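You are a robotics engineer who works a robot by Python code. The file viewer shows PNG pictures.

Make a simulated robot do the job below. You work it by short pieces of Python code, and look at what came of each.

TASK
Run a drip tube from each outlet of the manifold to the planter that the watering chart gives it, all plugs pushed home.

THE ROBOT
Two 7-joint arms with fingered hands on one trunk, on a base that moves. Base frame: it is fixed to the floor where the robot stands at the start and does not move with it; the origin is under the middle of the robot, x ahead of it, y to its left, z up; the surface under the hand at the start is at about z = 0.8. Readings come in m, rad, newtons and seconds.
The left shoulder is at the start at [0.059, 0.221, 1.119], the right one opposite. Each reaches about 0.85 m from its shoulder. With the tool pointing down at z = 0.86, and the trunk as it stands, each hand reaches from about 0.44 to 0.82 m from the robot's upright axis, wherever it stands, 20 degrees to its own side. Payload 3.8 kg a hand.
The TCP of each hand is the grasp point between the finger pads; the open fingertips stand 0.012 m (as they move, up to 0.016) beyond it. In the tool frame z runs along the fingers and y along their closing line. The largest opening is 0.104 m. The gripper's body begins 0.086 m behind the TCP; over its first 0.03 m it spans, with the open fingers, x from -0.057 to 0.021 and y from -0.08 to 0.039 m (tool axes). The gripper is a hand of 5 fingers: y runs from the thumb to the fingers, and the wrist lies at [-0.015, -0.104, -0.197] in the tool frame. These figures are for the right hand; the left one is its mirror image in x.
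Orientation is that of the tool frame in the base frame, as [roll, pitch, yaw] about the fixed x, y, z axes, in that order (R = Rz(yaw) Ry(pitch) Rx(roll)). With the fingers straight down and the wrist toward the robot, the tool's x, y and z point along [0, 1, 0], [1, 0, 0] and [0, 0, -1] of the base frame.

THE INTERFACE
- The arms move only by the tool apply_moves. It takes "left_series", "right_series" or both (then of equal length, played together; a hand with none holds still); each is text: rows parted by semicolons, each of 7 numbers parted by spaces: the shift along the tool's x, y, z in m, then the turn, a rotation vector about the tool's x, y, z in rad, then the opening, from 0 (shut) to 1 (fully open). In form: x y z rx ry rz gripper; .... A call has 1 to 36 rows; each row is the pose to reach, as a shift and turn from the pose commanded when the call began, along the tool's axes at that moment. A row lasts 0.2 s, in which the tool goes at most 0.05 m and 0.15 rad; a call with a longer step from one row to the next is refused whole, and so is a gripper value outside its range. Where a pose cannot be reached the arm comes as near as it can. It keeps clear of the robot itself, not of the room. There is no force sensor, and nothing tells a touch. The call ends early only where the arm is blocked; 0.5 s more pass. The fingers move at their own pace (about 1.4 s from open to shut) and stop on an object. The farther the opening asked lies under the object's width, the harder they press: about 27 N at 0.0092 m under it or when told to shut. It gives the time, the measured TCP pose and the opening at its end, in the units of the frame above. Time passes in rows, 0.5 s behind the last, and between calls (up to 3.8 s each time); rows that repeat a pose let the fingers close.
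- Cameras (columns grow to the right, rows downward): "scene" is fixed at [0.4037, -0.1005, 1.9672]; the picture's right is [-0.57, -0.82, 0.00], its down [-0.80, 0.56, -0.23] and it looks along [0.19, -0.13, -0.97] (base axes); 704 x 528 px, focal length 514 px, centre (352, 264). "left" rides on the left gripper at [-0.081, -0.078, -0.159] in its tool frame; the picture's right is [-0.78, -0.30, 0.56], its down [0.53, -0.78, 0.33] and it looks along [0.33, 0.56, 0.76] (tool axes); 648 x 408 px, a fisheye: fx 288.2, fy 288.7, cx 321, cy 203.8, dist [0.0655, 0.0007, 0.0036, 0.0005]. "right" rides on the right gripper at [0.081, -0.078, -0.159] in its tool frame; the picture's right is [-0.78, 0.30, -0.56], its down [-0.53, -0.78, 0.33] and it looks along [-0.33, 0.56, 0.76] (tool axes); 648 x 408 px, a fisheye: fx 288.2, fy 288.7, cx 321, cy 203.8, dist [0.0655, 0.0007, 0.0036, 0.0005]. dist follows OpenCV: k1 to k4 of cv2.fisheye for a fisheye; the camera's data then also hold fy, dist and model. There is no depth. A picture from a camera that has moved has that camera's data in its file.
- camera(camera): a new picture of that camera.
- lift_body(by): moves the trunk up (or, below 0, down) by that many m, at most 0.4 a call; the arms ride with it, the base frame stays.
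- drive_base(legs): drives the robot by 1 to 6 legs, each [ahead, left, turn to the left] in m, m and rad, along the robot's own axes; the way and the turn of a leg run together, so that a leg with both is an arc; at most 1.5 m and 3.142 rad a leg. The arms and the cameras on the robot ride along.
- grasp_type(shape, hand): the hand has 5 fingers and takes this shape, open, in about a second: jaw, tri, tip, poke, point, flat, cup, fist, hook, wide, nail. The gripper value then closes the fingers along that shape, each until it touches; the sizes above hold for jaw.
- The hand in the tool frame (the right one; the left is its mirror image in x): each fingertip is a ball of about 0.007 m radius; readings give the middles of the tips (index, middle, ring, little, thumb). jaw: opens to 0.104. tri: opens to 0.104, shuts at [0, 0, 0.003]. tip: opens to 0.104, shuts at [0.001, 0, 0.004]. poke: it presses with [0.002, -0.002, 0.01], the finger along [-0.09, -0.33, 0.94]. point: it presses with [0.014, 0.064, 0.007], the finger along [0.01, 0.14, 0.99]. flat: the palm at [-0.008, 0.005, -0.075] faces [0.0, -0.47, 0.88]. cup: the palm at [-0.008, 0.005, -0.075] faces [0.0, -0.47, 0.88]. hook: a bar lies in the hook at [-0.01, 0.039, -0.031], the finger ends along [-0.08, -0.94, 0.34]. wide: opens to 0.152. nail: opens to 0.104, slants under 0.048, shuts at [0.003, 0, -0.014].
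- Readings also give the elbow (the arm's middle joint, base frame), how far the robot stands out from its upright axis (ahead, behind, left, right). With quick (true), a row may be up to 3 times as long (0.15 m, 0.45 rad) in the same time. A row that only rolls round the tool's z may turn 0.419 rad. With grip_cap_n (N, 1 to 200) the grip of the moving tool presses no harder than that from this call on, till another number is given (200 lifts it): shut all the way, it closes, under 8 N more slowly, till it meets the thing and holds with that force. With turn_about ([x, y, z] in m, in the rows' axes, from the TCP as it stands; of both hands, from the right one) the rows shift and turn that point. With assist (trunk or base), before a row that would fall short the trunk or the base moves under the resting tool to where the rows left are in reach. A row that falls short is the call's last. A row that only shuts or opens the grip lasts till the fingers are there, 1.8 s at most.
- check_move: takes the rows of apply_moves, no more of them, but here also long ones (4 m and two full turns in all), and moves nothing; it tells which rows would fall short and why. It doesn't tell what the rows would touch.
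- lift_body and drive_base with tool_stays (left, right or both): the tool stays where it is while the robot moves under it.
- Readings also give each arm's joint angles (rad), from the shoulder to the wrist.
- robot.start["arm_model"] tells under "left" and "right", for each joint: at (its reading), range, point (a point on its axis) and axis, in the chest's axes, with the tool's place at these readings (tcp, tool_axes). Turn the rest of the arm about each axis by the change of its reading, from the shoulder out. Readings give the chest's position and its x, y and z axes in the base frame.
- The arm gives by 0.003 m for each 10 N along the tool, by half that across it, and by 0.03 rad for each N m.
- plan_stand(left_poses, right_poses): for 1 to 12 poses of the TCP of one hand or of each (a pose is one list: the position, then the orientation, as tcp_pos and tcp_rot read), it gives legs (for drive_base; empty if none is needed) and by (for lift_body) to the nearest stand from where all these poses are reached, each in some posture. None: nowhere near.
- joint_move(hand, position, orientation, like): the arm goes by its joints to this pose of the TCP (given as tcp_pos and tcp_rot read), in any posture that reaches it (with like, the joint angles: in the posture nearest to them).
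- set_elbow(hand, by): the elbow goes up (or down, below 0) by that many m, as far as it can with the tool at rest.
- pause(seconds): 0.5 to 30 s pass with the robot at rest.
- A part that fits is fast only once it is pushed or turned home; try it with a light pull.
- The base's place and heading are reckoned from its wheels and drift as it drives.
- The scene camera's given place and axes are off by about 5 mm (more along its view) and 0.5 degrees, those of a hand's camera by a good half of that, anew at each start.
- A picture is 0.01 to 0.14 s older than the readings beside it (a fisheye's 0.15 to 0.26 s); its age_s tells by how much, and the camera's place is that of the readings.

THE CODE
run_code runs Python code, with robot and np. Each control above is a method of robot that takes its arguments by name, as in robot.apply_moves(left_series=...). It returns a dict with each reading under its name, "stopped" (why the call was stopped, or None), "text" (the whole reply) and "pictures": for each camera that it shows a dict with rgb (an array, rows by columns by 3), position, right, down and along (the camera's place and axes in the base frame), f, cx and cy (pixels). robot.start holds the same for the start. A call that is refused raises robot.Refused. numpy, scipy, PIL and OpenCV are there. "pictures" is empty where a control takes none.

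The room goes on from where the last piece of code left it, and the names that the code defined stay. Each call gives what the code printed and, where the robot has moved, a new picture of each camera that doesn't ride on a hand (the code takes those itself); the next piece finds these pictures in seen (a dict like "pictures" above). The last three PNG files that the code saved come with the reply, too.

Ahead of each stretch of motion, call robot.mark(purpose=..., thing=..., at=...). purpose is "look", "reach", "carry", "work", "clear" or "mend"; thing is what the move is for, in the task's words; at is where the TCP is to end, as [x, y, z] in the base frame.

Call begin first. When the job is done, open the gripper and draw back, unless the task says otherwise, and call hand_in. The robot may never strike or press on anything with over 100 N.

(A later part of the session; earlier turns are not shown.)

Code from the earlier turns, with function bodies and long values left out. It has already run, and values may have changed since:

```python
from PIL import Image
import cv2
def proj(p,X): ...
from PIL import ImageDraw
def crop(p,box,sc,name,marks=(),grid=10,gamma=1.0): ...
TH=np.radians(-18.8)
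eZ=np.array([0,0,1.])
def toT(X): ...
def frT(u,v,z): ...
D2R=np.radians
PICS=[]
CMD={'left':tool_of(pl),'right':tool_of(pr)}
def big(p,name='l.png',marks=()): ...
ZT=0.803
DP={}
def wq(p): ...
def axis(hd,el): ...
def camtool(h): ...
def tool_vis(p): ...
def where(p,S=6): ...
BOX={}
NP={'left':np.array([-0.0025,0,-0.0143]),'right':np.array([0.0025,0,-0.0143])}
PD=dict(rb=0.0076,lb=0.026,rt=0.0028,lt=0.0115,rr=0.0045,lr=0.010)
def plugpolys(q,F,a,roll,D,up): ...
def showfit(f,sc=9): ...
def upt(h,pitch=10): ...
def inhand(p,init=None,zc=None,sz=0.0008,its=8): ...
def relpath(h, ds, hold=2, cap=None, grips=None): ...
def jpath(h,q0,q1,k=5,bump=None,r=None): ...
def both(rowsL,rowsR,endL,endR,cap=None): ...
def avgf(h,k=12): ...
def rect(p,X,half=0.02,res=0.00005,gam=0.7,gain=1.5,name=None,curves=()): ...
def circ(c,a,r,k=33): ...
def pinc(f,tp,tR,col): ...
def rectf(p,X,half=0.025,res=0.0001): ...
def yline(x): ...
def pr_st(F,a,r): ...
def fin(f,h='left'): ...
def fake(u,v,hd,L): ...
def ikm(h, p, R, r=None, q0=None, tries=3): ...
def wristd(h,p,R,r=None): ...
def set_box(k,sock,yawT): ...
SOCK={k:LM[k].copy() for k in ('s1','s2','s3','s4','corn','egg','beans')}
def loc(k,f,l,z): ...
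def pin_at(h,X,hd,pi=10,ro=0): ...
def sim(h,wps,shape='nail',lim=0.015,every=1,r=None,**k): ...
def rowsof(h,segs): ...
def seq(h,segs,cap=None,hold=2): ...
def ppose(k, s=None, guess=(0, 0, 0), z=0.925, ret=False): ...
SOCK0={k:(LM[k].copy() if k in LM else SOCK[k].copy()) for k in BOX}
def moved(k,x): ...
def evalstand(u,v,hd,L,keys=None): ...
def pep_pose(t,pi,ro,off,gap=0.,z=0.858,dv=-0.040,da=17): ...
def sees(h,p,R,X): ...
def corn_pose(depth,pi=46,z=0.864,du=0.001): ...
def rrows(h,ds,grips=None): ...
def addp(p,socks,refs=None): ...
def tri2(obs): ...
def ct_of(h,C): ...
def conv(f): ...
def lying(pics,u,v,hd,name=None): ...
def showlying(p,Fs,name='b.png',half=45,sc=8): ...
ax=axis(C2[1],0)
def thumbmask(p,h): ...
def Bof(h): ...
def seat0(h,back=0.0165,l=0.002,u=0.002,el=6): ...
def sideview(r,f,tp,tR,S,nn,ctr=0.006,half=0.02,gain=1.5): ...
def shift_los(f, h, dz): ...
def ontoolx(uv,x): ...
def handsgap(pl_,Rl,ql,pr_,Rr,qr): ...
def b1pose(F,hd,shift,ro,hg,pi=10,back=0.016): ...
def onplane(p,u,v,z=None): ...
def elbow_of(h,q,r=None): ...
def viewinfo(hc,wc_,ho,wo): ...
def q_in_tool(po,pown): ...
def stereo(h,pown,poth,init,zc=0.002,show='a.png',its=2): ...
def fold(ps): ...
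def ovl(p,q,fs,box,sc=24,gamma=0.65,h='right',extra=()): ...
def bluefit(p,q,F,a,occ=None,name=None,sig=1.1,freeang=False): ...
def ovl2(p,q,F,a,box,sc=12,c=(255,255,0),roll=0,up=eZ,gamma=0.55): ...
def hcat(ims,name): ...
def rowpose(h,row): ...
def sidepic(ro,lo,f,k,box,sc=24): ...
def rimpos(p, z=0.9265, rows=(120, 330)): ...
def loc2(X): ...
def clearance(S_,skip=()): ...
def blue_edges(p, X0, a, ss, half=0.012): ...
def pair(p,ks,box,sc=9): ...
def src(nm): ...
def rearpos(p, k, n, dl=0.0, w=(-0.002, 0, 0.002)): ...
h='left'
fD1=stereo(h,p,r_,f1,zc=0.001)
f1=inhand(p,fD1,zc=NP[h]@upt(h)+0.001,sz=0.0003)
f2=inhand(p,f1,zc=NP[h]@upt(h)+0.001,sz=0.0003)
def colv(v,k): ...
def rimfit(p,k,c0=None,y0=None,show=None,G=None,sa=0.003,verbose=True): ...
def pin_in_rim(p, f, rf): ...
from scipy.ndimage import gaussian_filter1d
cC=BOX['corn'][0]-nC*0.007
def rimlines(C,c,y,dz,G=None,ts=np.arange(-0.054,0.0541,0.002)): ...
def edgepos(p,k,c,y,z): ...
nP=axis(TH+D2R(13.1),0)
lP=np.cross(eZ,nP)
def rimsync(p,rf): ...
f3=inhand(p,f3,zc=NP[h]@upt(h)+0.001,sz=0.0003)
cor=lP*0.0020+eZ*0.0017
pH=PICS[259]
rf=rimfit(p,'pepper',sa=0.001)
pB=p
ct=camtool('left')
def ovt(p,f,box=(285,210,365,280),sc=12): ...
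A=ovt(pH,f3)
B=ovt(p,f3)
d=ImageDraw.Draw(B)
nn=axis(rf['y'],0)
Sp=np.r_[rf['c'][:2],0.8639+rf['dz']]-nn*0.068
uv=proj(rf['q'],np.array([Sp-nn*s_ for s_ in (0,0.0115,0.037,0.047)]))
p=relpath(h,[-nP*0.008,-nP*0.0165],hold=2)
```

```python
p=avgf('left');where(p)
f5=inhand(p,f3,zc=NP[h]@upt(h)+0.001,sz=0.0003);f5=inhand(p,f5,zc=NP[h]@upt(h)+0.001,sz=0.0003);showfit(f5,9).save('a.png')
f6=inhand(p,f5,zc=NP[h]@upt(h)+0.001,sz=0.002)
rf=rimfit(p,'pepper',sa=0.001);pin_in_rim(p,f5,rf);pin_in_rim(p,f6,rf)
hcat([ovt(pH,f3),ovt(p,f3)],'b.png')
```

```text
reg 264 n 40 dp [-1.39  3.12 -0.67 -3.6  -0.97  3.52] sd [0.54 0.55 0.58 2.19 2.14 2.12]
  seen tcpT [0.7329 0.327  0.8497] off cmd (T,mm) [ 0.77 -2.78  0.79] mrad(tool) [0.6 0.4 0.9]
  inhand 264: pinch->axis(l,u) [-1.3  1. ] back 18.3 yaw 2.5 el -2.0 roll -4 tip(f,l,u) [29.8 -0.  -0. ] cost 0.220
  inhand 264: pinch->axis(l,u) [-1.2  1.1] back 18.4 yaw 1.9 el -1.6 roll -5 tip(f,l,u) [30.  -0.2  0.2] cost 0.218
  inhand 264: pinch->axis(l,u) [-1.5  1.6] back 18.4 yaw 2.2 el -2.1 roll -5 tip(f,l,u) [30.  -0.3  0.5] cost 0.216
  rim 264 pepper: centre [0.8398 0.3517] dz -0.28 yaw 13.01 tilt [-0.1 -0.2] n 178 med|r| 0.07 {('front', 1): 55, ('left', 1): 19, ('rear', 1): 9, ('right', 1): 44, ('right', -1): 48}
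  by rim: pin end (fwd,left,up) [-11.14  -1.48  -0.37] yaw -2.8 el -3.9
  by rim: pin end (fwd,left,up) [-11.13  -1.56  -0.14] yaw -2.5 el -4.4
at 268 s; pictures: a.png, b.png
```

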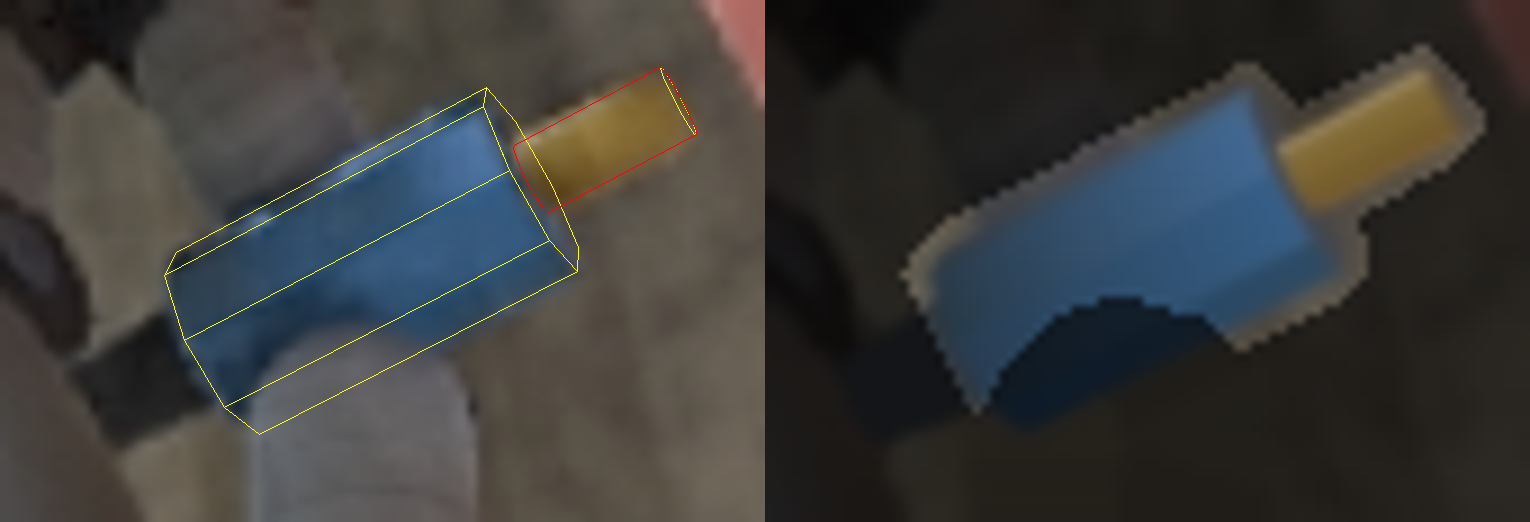

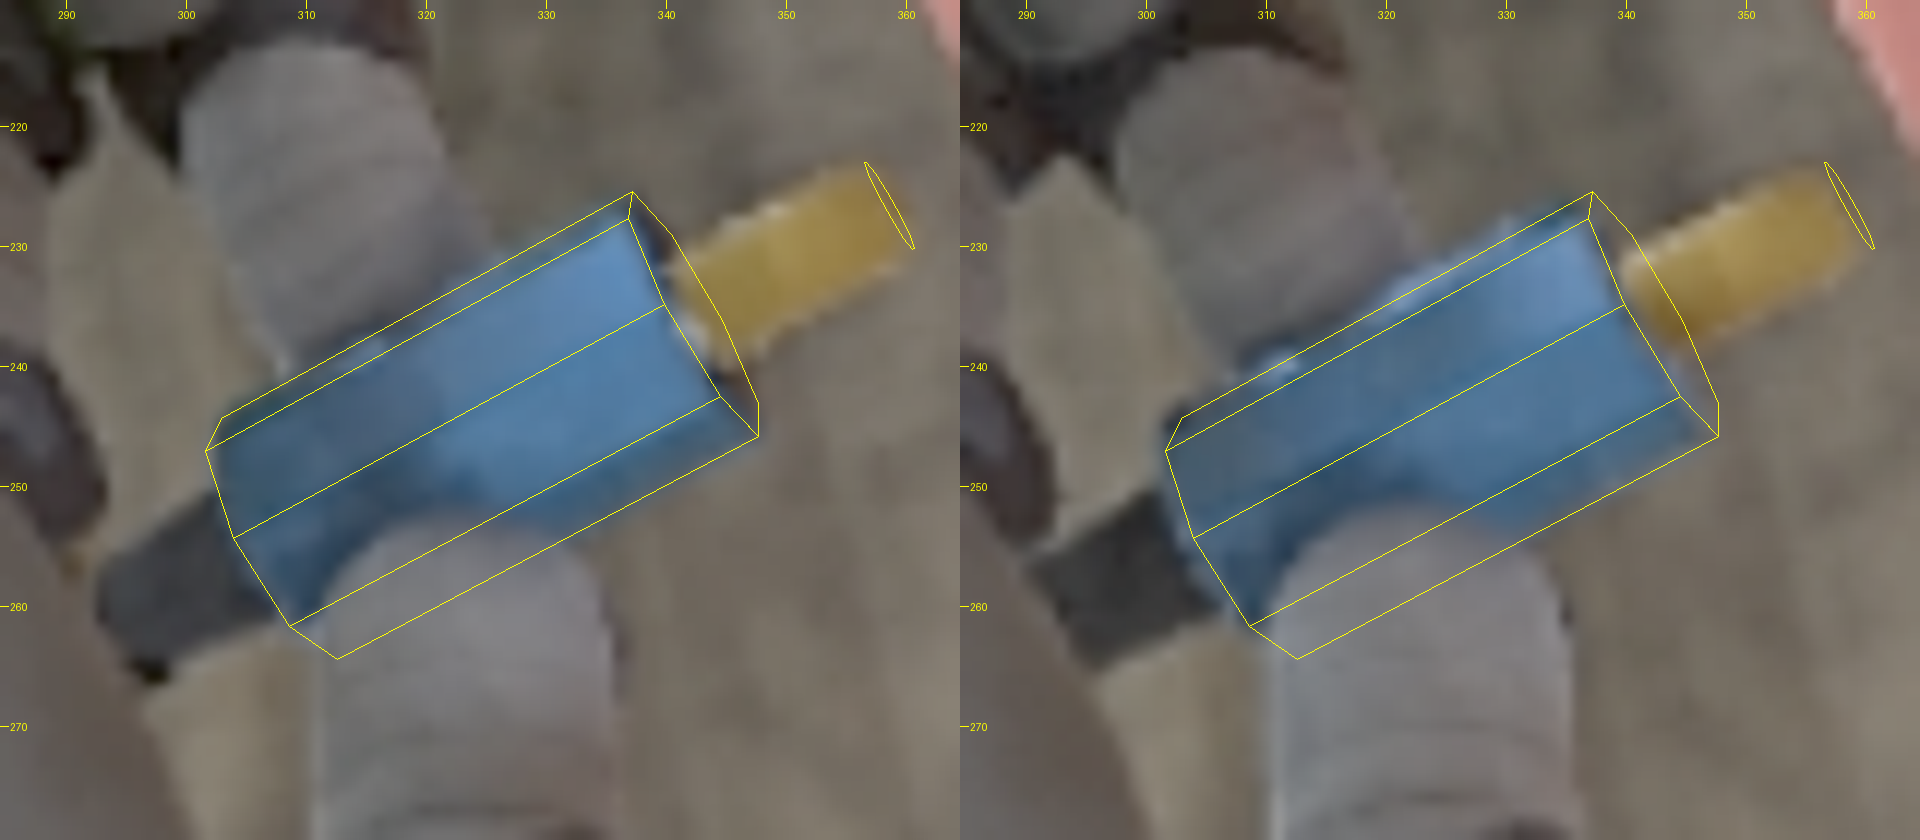

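```python
from scipy.ndimage import map_coordinates
def axprof(p,f,off=(0,)):
    a_=proj(ct,f['F']-f['a']*PD['lb']);b_=proj(ct,f['tip']);d=(b_-a_)/np.linalg.norm(b_-a_);n_=np.array([d[1],-d[0]]);t=np.arange(-8,np.linalg.norm(b_-a_)+8,0.1);im=p.get('f32',p['rgb']).astype(float)
    return t,np.mean([[map_coordinates(im[...,c],[(a_+n_*o)[1]+t*d[1],(a_+n_*o)[0]+t*d[0]],order=3) for c in range(3)] for o in off],0),np.linalg.norm(b_-a_)
import matplotlib;matplotlib.use('Agg');import matplotlib.pyplot as plt
fig,ax=plt.subplots(3,2,figsize=(18,12))
for (i,f_),a in zip(((240,fD1),(244,f1),(251,f2),(256,f3),(259,f3),(264,f5)),ax.ravel()):
    g=inhand(PICS[i],f_,zc=NP[h]@upt(h)+0.001,sz=0.0003)
    t,v,Ln=axprof(PICS[i],g,(-1,0,1));t2,v2,_=axprof(PICS[i],g,(5,6,7))
    for c,cn in enumerate('rgb'): a.plot(t,v[c],cn);a.plot(t2,v2[c],cn+':')
    y=v[0]-v[2];dy=gaussian_filter1d(y,5,order=1);tipx=t[np.argmin(np.where(t>Ln-6,dy,0))];fr=t[np.argmax(np.where((t>30)&(t<Ln-8),dy,0))]
    b2=v2[2]-v2[0];db=gaussian_filter1d(b2,5,order=1);re=t[np.argmax(np.where(t<8,db,0))];fr2=t[np.argmin(np.where((t>30)&(t<Ln-8),db,0))]
    print(i,'rear',round(re,1),'front mid',round(fr,1),'front side',round(fr2,1),'tip',round(tipx,1),'| pin',round(tipx-fr,2),'body',round(fr-re,2),'all',round(tipx-re,2));a.set_title(str(i));a.grid()
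plt.tight_layout();plt.savefig('a.png',dpi=90);plt.close()
```

```text
Traceback (most recent call last):
  File "code252", line 6, in <module>
    import matplotlib;matplotlib.use('Agg');import matplotlib.pyplot as plt
    ^^^^^^^^^^^^^^^^^
ModuleNotFoundError: No module named 'matplotlib'
at 268 s; pictures: none, as the robot has not moved
```

```python
strips=[]
for (i,f_) in ((240,fD1),(244,f1),(251,f2),(256,f3),(259,f3),(264,f5)):
    g=inhand(PICS[i],f_,zc=NP[h]@upt(h)+0.001,sz=0.0003)
    t,v,Ln=axprof(PICS[i],g,(-1,0,1));t2,v2,_=axprof(PICS[i],g,(5,6,7))
    y=v[0]-v[2];dy=gaussian_filter1d(y,5,order=1);tipx=t[np.argmin(np.where(t>Ln-6,dy,0))];fr=t[np.argmax(np.where((t>30)&(t<Ln-8),dy,0))]
    b2=v2[2]-v2[0];db=gaussian_filter1d(b2,5,order=1);re=t[np.argmax(np.where(t<8,db,0))];fr2=t[np.argmin(np.where((t>30)&(t<Ln-8),db,0))]
    print(i,'rear',round(re,1),'front mid',round(fr,1),'front side',round(fr2,1),'tip',round(tipx,1),'| pin',round(tipx-fr,2),'body',round(fr-re,2),'all',round(tipx-re,2))
    S_=np.stack([axprof(PICS[i],g,(o,))[1].T[:720] for o in np.arange(15,-15,-0.1)]);strips.append(Image.fromarray((255*np.clip(S_/255,0,1)**0.6).astype(np.uint8)))
o=Image.new('RGB',(1440,900))
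for i,im in enumerate(strips): o.paste(im,((i%2)*720,(i//2)*300))
o.save('a.png')
```

```text
inhand 240: pinch->axis(l,u) [-1.2  0.9] back 18.4 yaw -0.5 el 2.4 roll -5 tip(f,l,u) [29.8 -1.5  2.2] cost 0.282
240 rear -3.1 front mid 36.8 front side 36.5 tip 57.3 | pin 20.5 body 39.9 all 60.4
  inhand 244: pinch->axis(l,u) [-1.5  1.2] back 19.2 yaw -1.1 el 8.8 roll -5 tip(f,l,u) [30.2 -2.1  5.9] cost 0.213
244 rear -4.3 front mid 35.1 front side 34.5 tip 55.9 | pin 20.8 body 39.4 all 60.2
  inhand 251: pinch->axis(l,u) [-2.  1.] back 19.9 yaw 1.6 el 13.9 roll -3 tip(f,l,u) [30.4 -1.2  8.5] cost 0.337
251 rear -4.7 front mid 34.1 front side 33.2 tip 54.4 | pin 20.3 body 38.8 all 59.1
  inhand 256: pinch->axis(l,u) [-1.2  0.8] back 18.5 yaw 4.2 el 3.0 roll -5 tip(f,l,u) [30.   0.9  2.4] cost 0.160
256 rear -3.0 front mid 37.2 front side 37.3 tip 57.7 | pin 20.5 body 40.2 all 60.7
  inhand 259: pinch->axis(l,u) [-2.   1.2] back 18.9 yaw 2.7 el -0.9 roll -4 tip(f,l,u) [30.5 -0.6  0.7] cost 0.165
259 rear -2.2 front mid 38.3 front side 38.4 tip 58.7 | pin 20.4 body 40.5 all 60.9
  inhand 264: pinch->axis(l,u) [-1.2  1.1] back 18.5 yaw 1.6 el -1.2 roll -6 tip(f,l,u) [30.1 -0.4  0.5] cost 0.219
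264 rear -2.8 front mid 38.1 front side 38.0 tip 57.9 | pin 19.8 body 40.9 all 60.7
at 268 s; pictures: a.png
```

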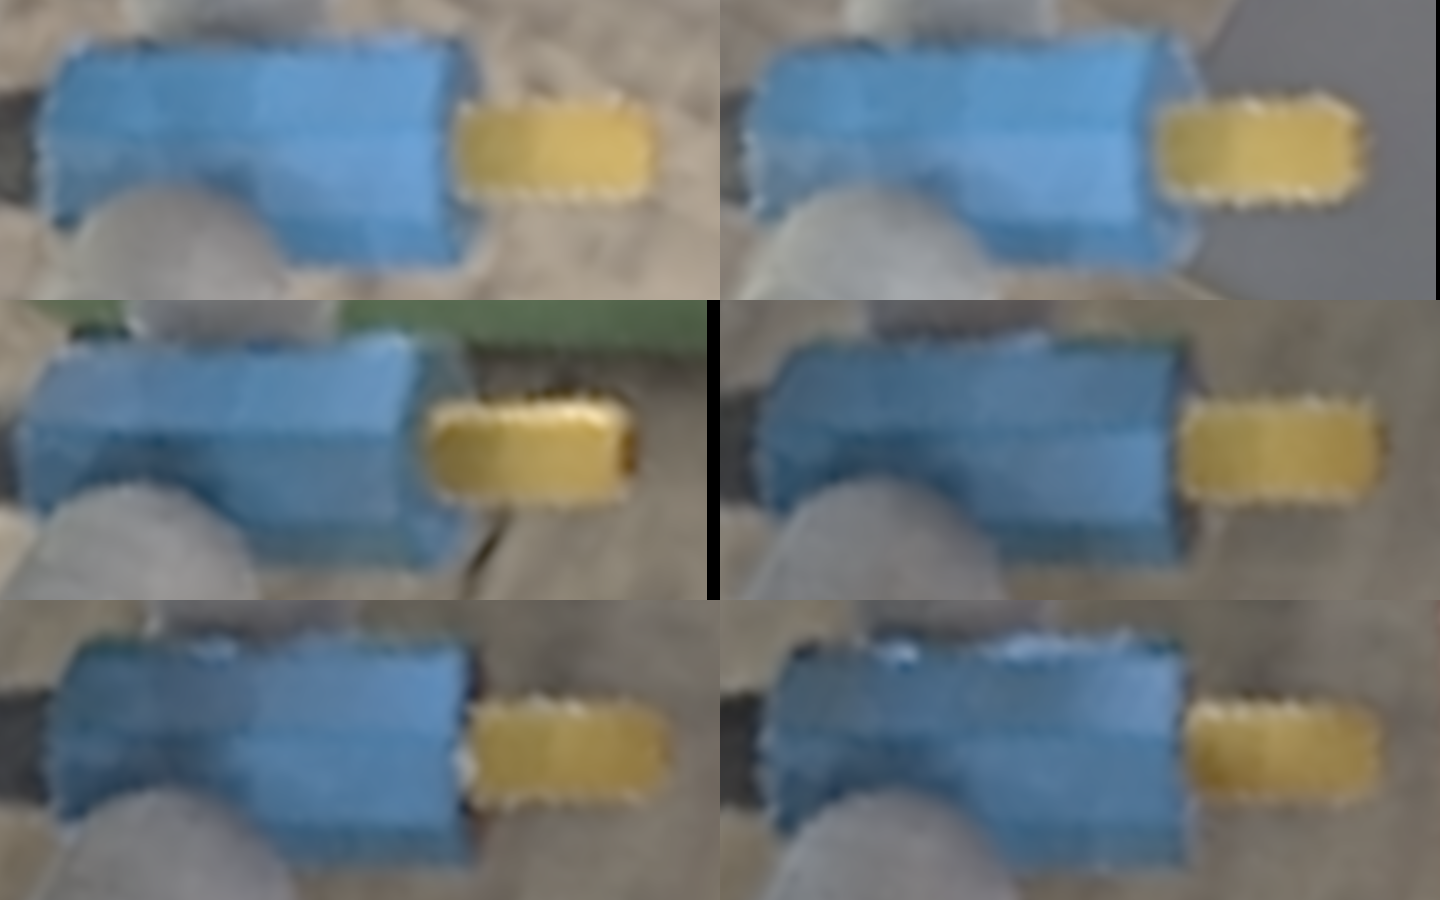

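```python
cands=[]
for P_ in PICS:
    if P_['cam']=='scene' or P_['id'] not in DP: continue
    try: q=wq(P_)
    except Exception: continue
    for k,S_,yw in (('pepper',SOCK['pepper'],13.1),('pepper0',SOCK0['pepper'],0.2),('s1',SOCK['s1'],0),('s2',SOCK['s2'],0)):
        d=q['position']-S_;nn=axis(TH+D2R(yw),0);cs=-(d@nn)/np.linalg.norm(d);uv=proj(q,S_)
        if cs>0.35 and np.linalg.norm(d)<0.36 and 10<uv[0]<638 and 8<uv[1]<400 and np.hypot(uv[0]-321,uv[1]-204)<320 and (q['along']@-d)>0: cands.append((k,P_['id'],P_['cam'],round(float(np.linalg.norm(d)),3),round(float(cs),2),np.round(uv).astype(int).tolist()))
for c in cands: print(c)
```

```text
('pepper', 19, 'left', 0.357, 0.89, [120, 154])
('pepper', 20, 'left', 0.356, 0.89, [122, 155])
('pepper', 29, 'left', 0.274, 0.8, [595, 61])
('pepper0', 29, 'left', 0.296, 0.7, [542, 27])
('pepper0', 49, 'left', 0.211, 0.59, [633, 135])
('pepper0', 50, 'left', 0.206, 0.59, [634, 141])
('pepper0', 54, 'left', 0.207, 0.59, [633, 137])
('pepper0', 71, 'left', 0.237, 0.53, [620, 157])
('pepper', 89, 'left', 0.335, 0.79, [165, 166])
('pepper0', 89, 'left', 0.347, 0.76, [122, 189])
('s1', 91, 'right', 0.296, 0.77, [337, 113])
('s2', 91, 'right', 0.284, 0.8, [386, 116])
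('s1', 98, 'right', 0.333, 0.83, [346, 89])
('s2', 98, 'right', 0.322, 0.86, [391, 91])
('s1', 140, 'left', 0.293, 0.42, [255, 35])
('s2', 140, 'left', 0.257, 0.47, [294, 39])
('s1', 142, 'left', 0.275, 0.44, [260, 50])
('s2', 142, 'left', 0.237, 0.51, [299, 51])
('s1', 145, 'left', 0.274, 0.4, [288, 36])
('s2', 145, 'left', 0.234, 0.47, [325, 41])
('s1', 155, 'right', 0.288, 0.56, [99, 116])
('s2', 155, 'right', 0.28, 0.58, [154, 110])
('s1', 189, 'right', 0.347, 0.71, [412, 280])
('s2', 189, 'right', 0.332, 0.74, [420, 322])
('s1', 194, 'right', 0.344, 0.72, [412, 281])
('s2', 194, 'right', 0.33, 0.75, [421, 323])
at 268 s; pictures: none, as the robot has not moved
```

```python
def rect(P_,S_,yw,half=0.012,res=0.00005,gamma=0.7):
    nn=axis(TH+D2R(yw),0);ll=np.cross(eZ,nn);t=np.arange(-half,half,res);G=S_-t[None,:,None]*ll-t[:,None,None]*eZ;uv=proj(wq(P_),G).astype(np.float32)
    a=cv2.remap(P_['rgb'],uv[...,0],uv[...,1],cv2.INTER_CUBIC);im=Image.fromarray((255*(a/255.)**gamma).astype(np.uint8));d=ImageDraw.Draw(im);c=len(t)/2
    for r in (0.00264,0.007): d.ellipse([c-r/res,c-r/res,c+r/res,c+r/res],outline=(0,255,255))
    d.text((4,4),str(P_['id']),fill=(255,255,255));return im
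ims=[rect(PICS[i],SOCK0['pepper'],0.2) for i in (29,49,54,71)]+[rect(PICS[i],SOCK[k],0) for i,k in ((91,'s1'),(91,'s2'),(194,'s1'),(194,'s2'))]
o=Image.new('RGB',(480*4,960))
for i,im in enumerate(ims): o.paste(im,((i%4)*480,(i//4)*480))
o.save('a.png');print(toT(SOCK0['pepper']),{k:toT(v) for k,v in SOCK0.items()})
```

```text
[0.774  0.3915 0.866 ] {'corn': array([0.6293, 0.1421, 0.8644]), 'egg': array([ 0.6149, -0.1757,  0.8644]), 'beans': array([0.5957, 0.3919, 0.8644]), 'pepper': array([0.774 , 0.3915, 0.866 ])}
at 268 s; pictures: a.png
```

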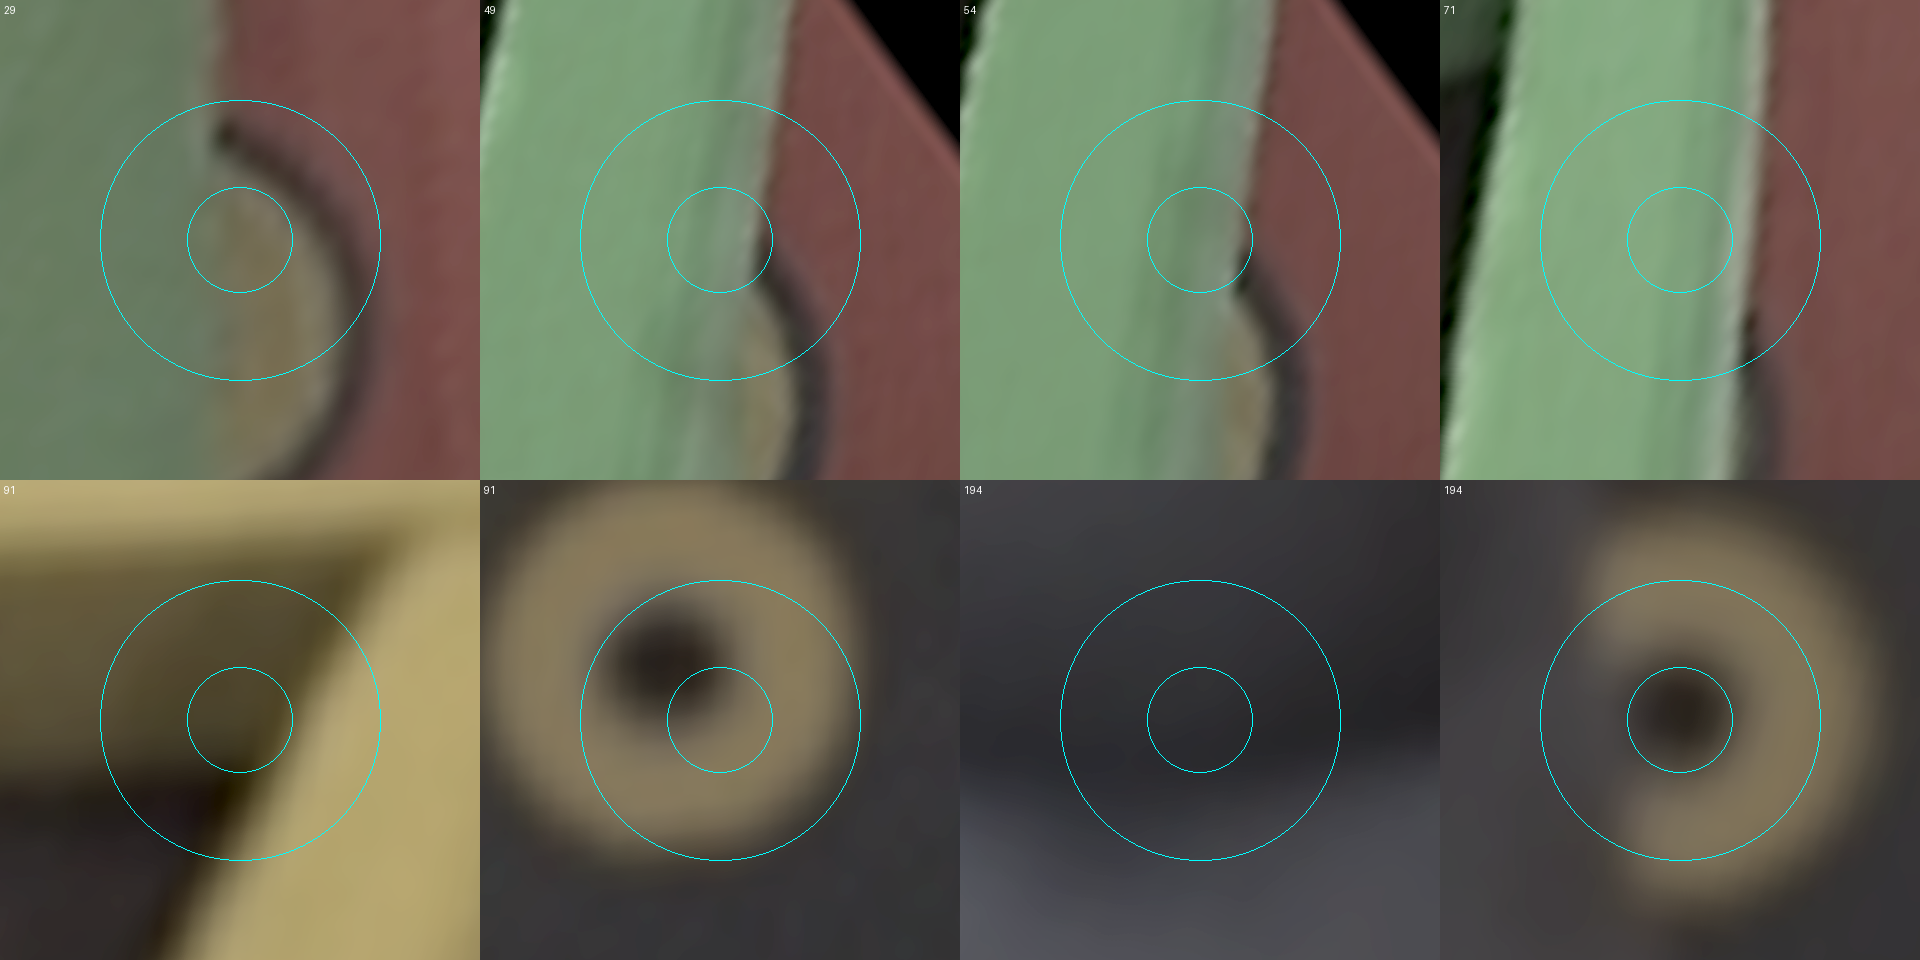

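```python
def axshow(P_,rf,box=(280,205,370,285),sc=7,f=None):
    im=crop(P_,box,sc,None,grid=10,gamma=0.6);d=ImageDraw.Draw(im);nn=axis(rf['y'],0);Sp=np.r_[rf['c'][:2],0.8639+rf['dz']]-nn*0.068;ll=np.cross(eZ,nn)
    uv=proj(rf['q'],np.array([Sp-nn*s_ for s_ in (0,0.0255,0.05)]));d.line([tuple((x-box[:2]+0.5)*sc) for x in uv],fill=(255,0,0))
    C=rf['q']['position']-Sp;e=np.cross(nn,C);e/=np.linalg.norm(e)
    for sg in (1,-1):
        uv=proj(rf['q'],np.array([Sp-nn*s_+e*sg*0.0069 for s_ in (0,0.0255,0.05)]));d.line([tuple((x-box[:2]+0.5)*sc) for x in uv],fill=(255,255,0))
    d.text((30,30),str(P_['id']),fill=(255,255,255));return im
ims=[]
for i in (181,184): ims.append(axshow(PICS[i],rimfit(PICS[i],'corn',c0=cC,sa=0.001)))
ims.append(axshow(pB,rimfit(pB,'pepper',sa=0.001)))
cB=BOX['beans'][0];yB=BOX['beans'][1]
for i in (59,62,71):
    ims.append(axshow(PICS[i],rimfit(PICS[i],'beans',c0=frT(0.645,0.41,ZT) if i<65 else None,y0=TH+D2R(20) if i<65 else None,sa=0.001,show='b.png')))
o=Image.new('RGB',(630*3,560*2))
for i,im in enumerate(ims): o.paste(im,((i%3)*630,(i//3)*560))
o.save('a.png')
print([(P_['id'],np.round(toT(tool_vis(P_)[0]),3).tolist()) for P_ in PICS[196:204] if P_['cam']=='left'])
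```

```text
rim 181 corn: centre [0.6649 0.1679] dz -0.42 yaw -15.60 tilt [-0.2 -0.1] n 140 med|r| 0.05 {('front', 1): 55, ('left', 1): 32, ('rear', 1): 11, ('right', 1): 42}
  rim 184 corn: centre [0.6649 0.1679] dz -0.01 yaw -15.63 tilt [-0.2 -0. ] n 164 med|r| 0.06 {('front', 1): 53, ('left', 1): 38, ('rear', 1): 27, ('right', 1): 46}
  rim 262 pepper: centre [0.8395 0.3518] dz -0.46 yaw 13.14 tilt [-0.  -0.2] n 221 med|r| 0.08 {('front', 1): 55, ('left', 1): 25, ('rear', 1): 35, ('right', 1): 49, ('right', -1): 54}
  rim 59 beans: centre [0.6598 0.413 ] dz -1.05 yaw 20.16 tilt [-0.1 -5.6] n 147 med|r| 0.07 {('front', 1): 52, ('left', 1): 31, ('rear', 1): 16, ('right', -1): 48}
  rim 62 beans: centre [0.6596 0.4134] dz -0.89 yaw 20.20 tilt [-0.1 -4.4] n 169 med|r| 0.11 {('front', 1): 49, ('left', 1): 36, ('rear', 1): 31, ('right', -1): 53}
  rim 71 beans: centre [0.6442 0.4604] dz 0.72 yaw 20.10 tilt [0. 0.] n 78 med|r| 0.06 {('front', 1): 39, ('left', 1): 3, ('rear', 1): 33, ('right', -1): 0}
[(196, [0.587, 0.187, 0.85]), (197, [0.532, 0.19, 1.07]), (199, [0.566, -0.012, 1.07]), (201, [0.543, -0.282, 1.069]), (203, [0.807, -0.347, 0.813])]
at 268 s; pictures: b.png, a.png
```

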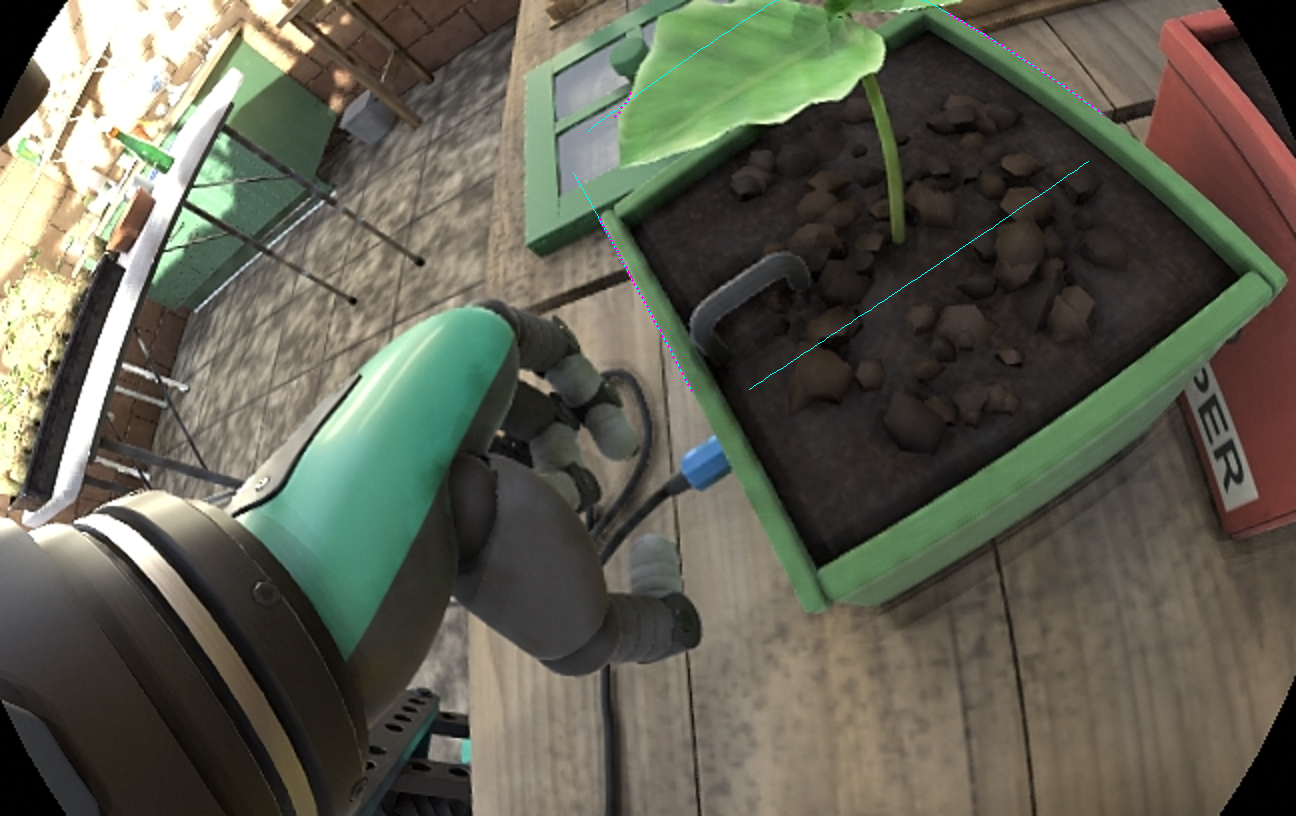

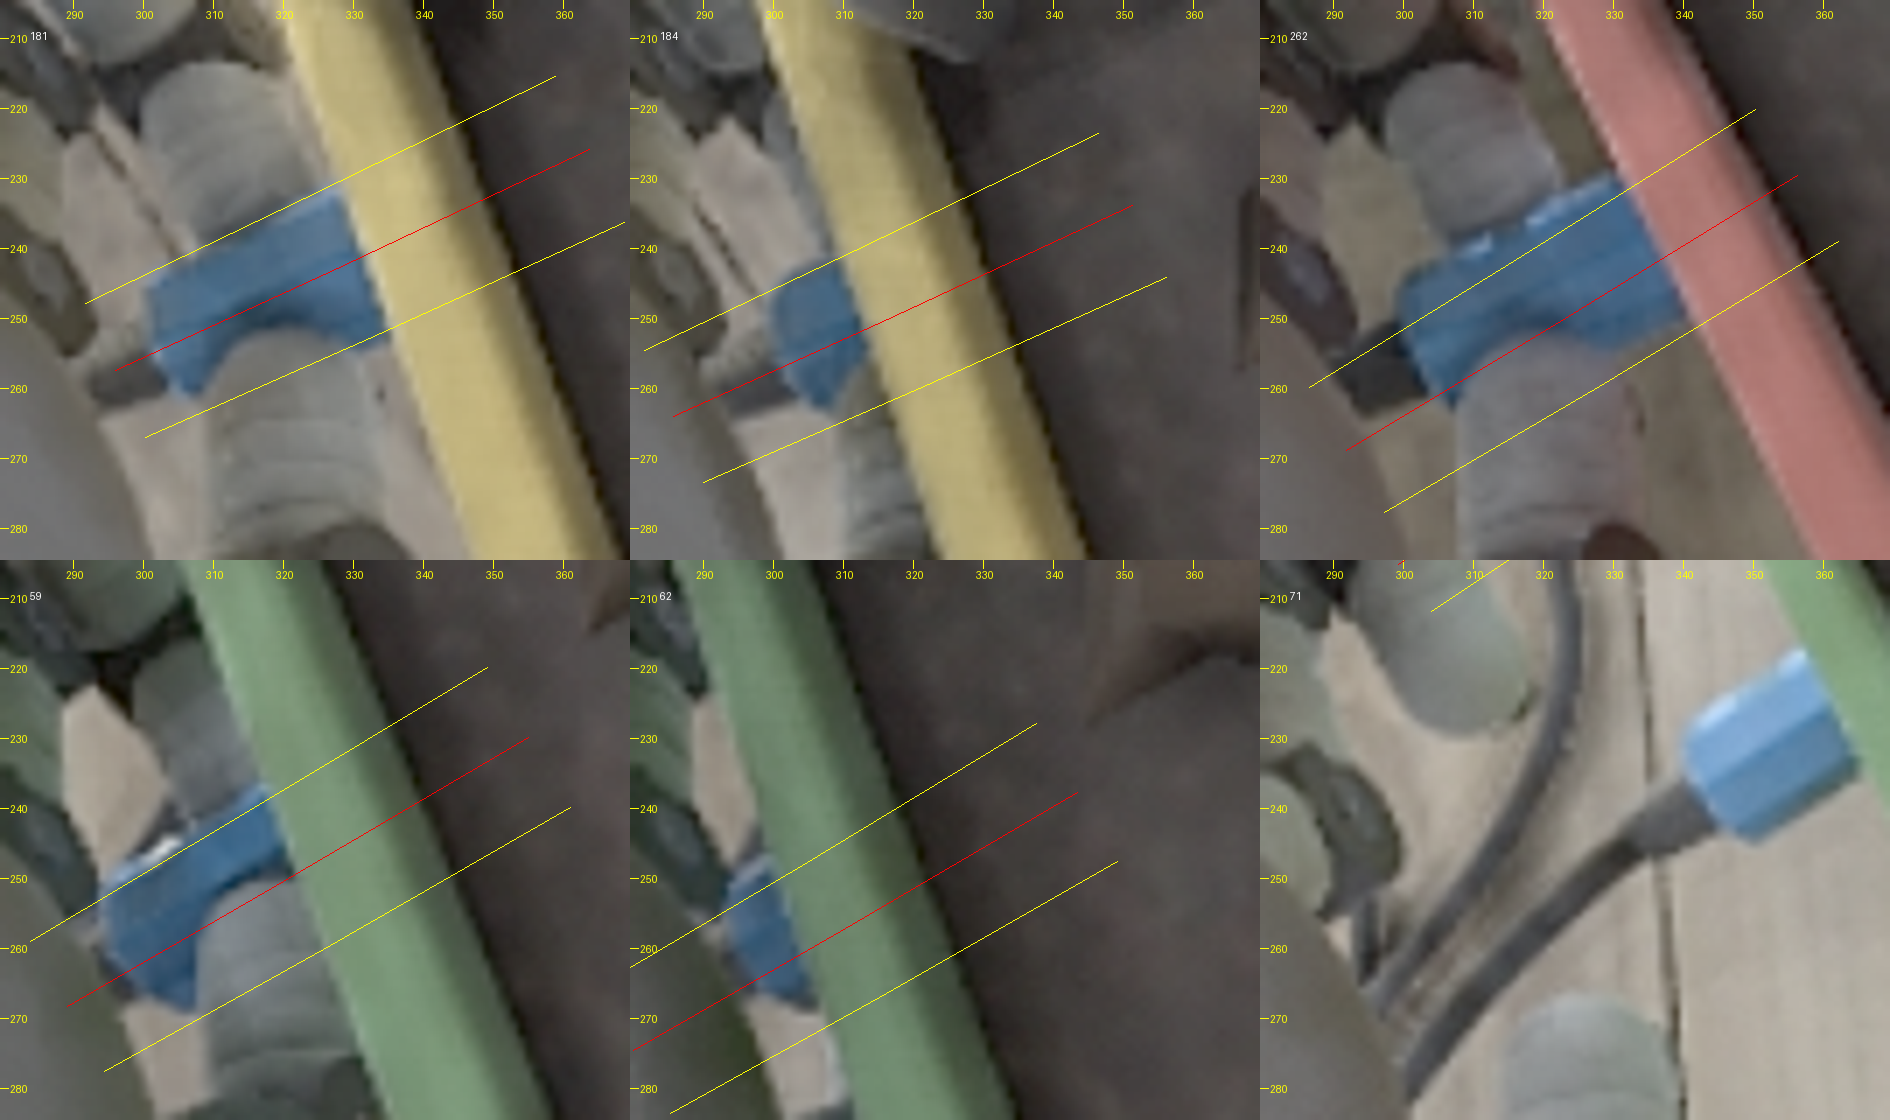

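```python
def blue_side(P_,rf,ss):
    # edges of the blue body across the line of sight, from the rim's socket axis (mm, + = left/up)
    nn=axis(rf['y'],0);Sp=np.r_[rf['c'][:2],0.8639+rf['dz']]-nn*0.068;C=rf['q']['position']-Sp;e=np.cross(nn,C);e/=np.linalg.norm(e);e*=np.sign(e@np.cross(eZ,nn));t=np.arange(-0.013,0.013,0.00005);o=[]
    for s_ in ss:
        uv=proj(rf['q'],Sp+nn*s_+t[:,None]*e).astype(np.float32);v=cv2.remap(P_.get('f32',P_['rgb']).astype(np.float32),uv[:,0][None],uv[:,1][None],cv2.INTER_CUBIC)[0]
        b=np.log((v[:,2]+8)/(v[:,0]+8));lo=(np.median(b[:25])+np.median(b[-25:]))/2;hi=np.percentile(b,80);m=t[b>lo+(hi-lo)*0.4];o.append((s_*1000,m.min()*1000,m.max()*1000,(m.min()+m.max())*500))
    print('   e',np.round([e@np.cross(eZ,nn),e[2]],2));print(np.round(o,2));return np.array(o)
rf71=rimfit(PICS[71],'beans',c0=frT(0.6598,0.4133,ZT),y0=TH+D2R(20.2),sa=0.001,show='b.png');blue_side(PICS[71],rf71,[-0.016,-0.019,-0.022])
rf197=rimfit(PICS[197],'corn',sa=0.001,show='c.png');blue_side(PICS[197],rf197,[-0.008,-0.012,-0.016,-0.019,-0.022])
rfB=rimfit(pB,'pepper',sa=0.001);blue_side(pB,rfB,[-0.016,-0.018,-0.02,-0.024,-0.028,-0.032,-0.035])
hcat([axshow(PICS[71],rf71,(320,190,410,270)),axshow(pB,rfB)],'a.png')
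```

```text
rim 71 beans: centre [0.6603 0.417 ] dz 1.38 yaw 20.07 tilt [4.8 0. ] n 173 med|r| 0.07 {('front', 1): 55, ('left', 1): 6, ('rear', 1): 55, ('right', -1): 55}
   e [0.91 0.41]
[[-16.    -5.8    7.9    1.05]
 [-19.    -6.     8.     1.  ]
 [-22.    -6.3    7.95   0.82]]
  rim 197 corn: centre [0.6698 0.1657] dz 4.54 yaw -15.33 tilt [-0. -0.] n 214 med|r| 0.07 {('left', 1): 55, ('rear', 1): 49, ('right', 1): 55, ('right', -1): 55}
   e [0.99 0.16]
[[ -8.    -6.85   9.2    1.17]
 [-12.    -6.4    8.3    0.95]
 [-16.    -6.6    8.3    0.85]
 [-19.    -6.85   8.55   0.85]
 [-22.    -7.05   8.4    0.67]]
  rim 262 pepper: centre [0.8395 0.3518] dz -0.46 yaw 13.14 tilt [-0.  -0.2] n 221 med|r| 0.08 {('front', 1): 55, ('left', 1): 25, ('rear', 1): 35, ('right', 1): 49, ('right', -1): 54}
   e [0.92 0.38]
[[-16.    -5.6    9.55   1.97]
 [-18.    -5.4    9.75   2.17]
 [-20.    -5.15  10.3    2.57]
 [-24.    -4.35  10.1    2.87]
 [-28.    -0.2   11.25   5.52]
 [-32.     0.5   10.6    5.55]
 [-35.    -0.3   10.7    5.2 ]]
at 268 s; pictures: b.png, c.png, a.png
```

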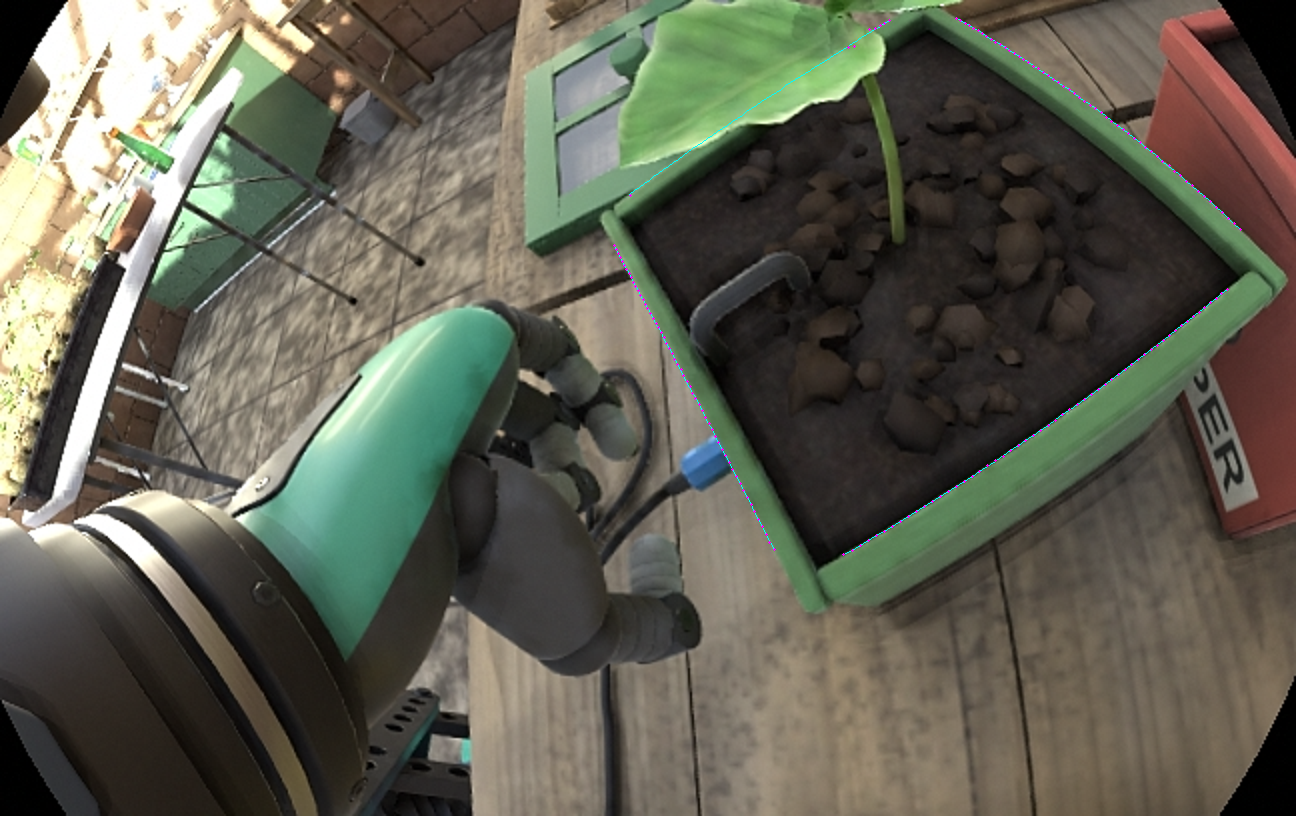

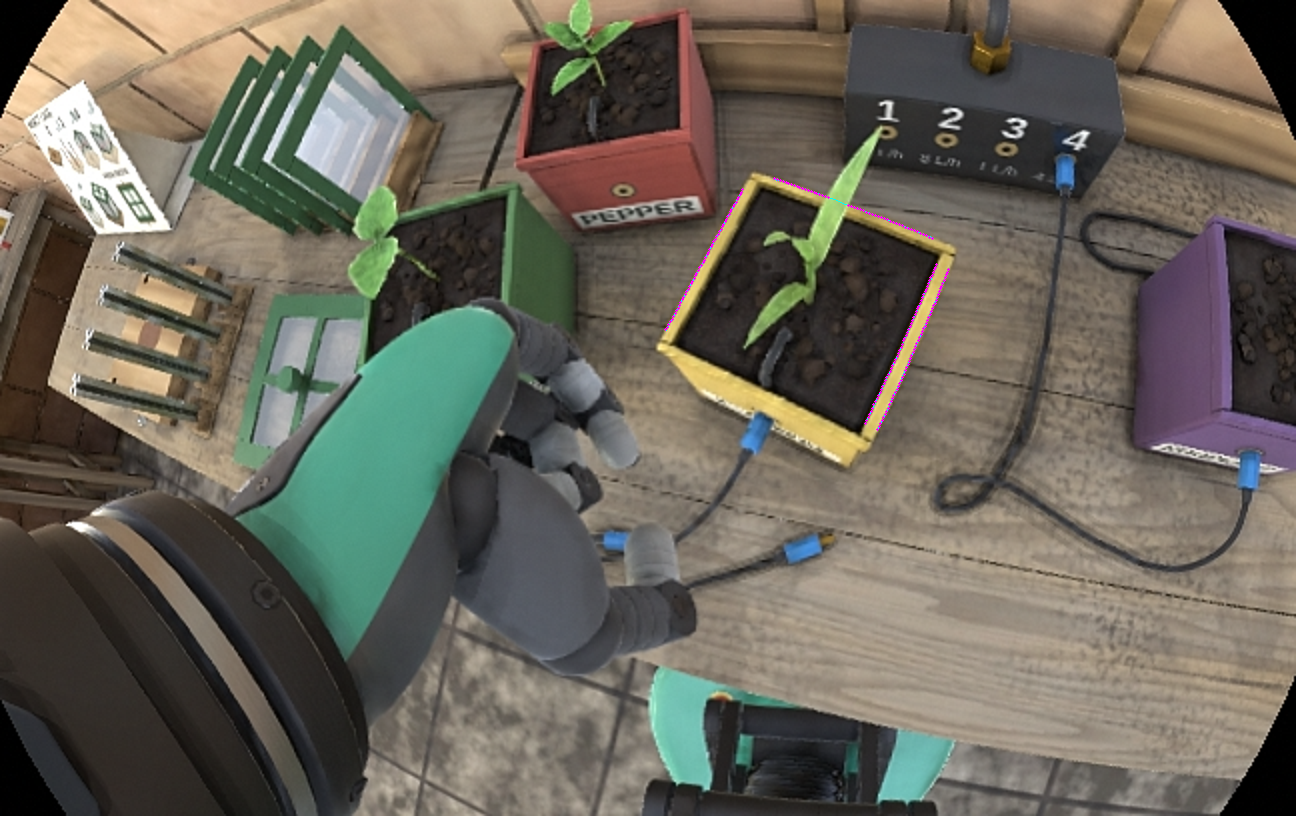

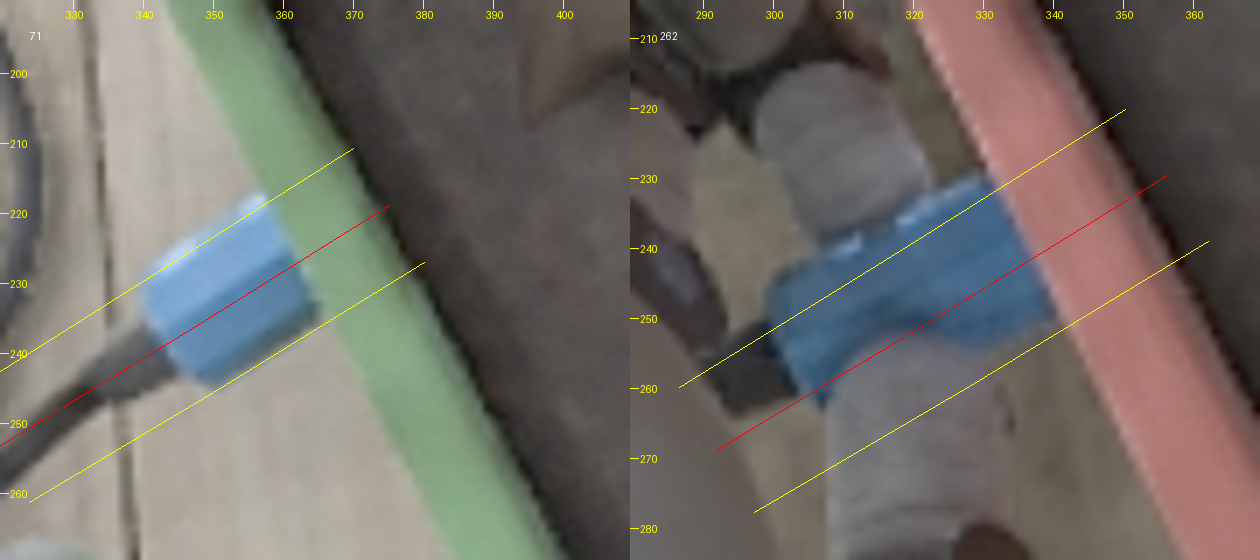

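```python
cor=lP*0.0004+eZ*0.0009
robot.mark(purpose='mend',thing="line the plug up with the pepper's socket anew",at=list(map(float,CMD[h][0]+cor+nP*0.0088)))
p=relpath(h,[cor+nP*0.0045,cor+nP*0.0088],hold=1)
```

```text
pic 265 rows 3 t 268.6 stopped None gap 0.0081 tips [-0.0032, 0.0095, -0.0145] [-0.0038, -0.0127, -0.0148] []
  q [1.386, 1.358, -1.58, 1.162, 1.038, -1.321, 1.997] elbowT [0.404  0.2233 1.1464]
at 269 s; pictures: scene
```

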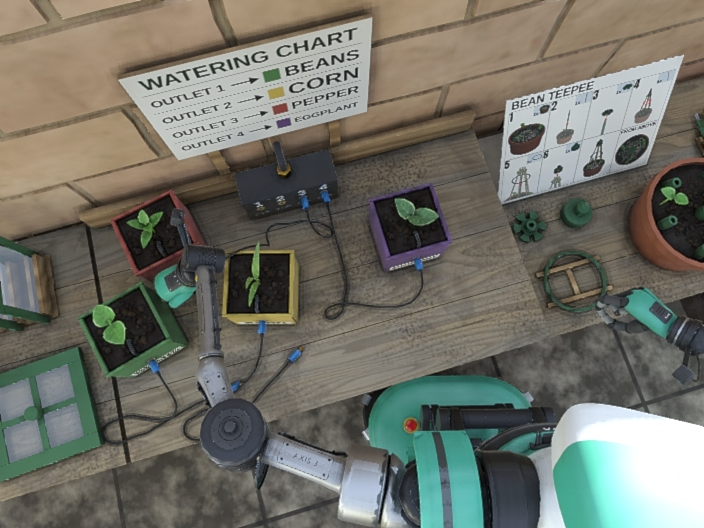

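```python
p=avgf('left');where(p);rf=rimfit(p,'pepper',sa=0.001);pin_in_rim(p,f5,rf)
blue_side(p,rf,[-0.019,-0.021,-0.023,-0.025,-0.027])
rf264=rimfit(PICS[264],'pepper',sa=0.001);pin_in_rim(PICS[264],f5,rf264);blue_side(PICS[264],rf264,[-0.025,-0.027,-0.029,-0.031,-0.033,-0.035])
hcat([ovt(PICS[264],f5),ovt(p,f5)],'a.png')
```

```text
no match
  seen tcpT [0.7408 0.3334 0.851 ] off cmd (T,mm) [0.16 1.32 1.19] mrad(tool) [-3.   0.5 -1.9]
  rim 266 pepper: centre [0.8413 0.3561] dz 0.64 yaw 13.26 tilt [-0.1 -4. ] n 209 med|r| 0.05 {('front', 1): 55, ('left', 1): 24, ('rear', 1): 29, ('right', 1): 47, ('right', -1): 51}
  by rim: pin end (fwd,left,up) [-3.92 -0.6  -0.14] yaw -2.9 el -3.7
   e [0.92 0.39]
[[-19.    -6.75   7.55   0.4 ]
 [-21.    -6.7    7.75   0.52]
 [-23.    -6.65   8.2    0.77]
 [-25.    -6.45   8.2    0.87]
 [-27.    -6.4    8.1    0.85]]
  rim 264 pepper: centre [0.8398 0.3517] dz -0.28 yaw 13.01 tilt [-0.1 -0.2] n 178 med|r| 0.07 {('front', 1): 55, ('left', 1): 19, ('rear', 1): 9, ('right', 1): 44, ('right', -1): 48}
  by rim: pin end (fwd,left,up) [-11.14  -1.48  -0.37] yaw -2.8 el -3.9
   e [0.92 0.39]
[[-25.    -7.9    6.8   -0.55]
 [-27.    -7.8    7.1   -0.35]
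 [-29.    -7.7    7.2   -0.25]
 [-31.    -7.55   7.5   -0.03]
 [-33.    -7.5    8.     0.25]
 [-35.    -7.3    7.7    0.2 ]]
at 269 s; pictures: a.png
```

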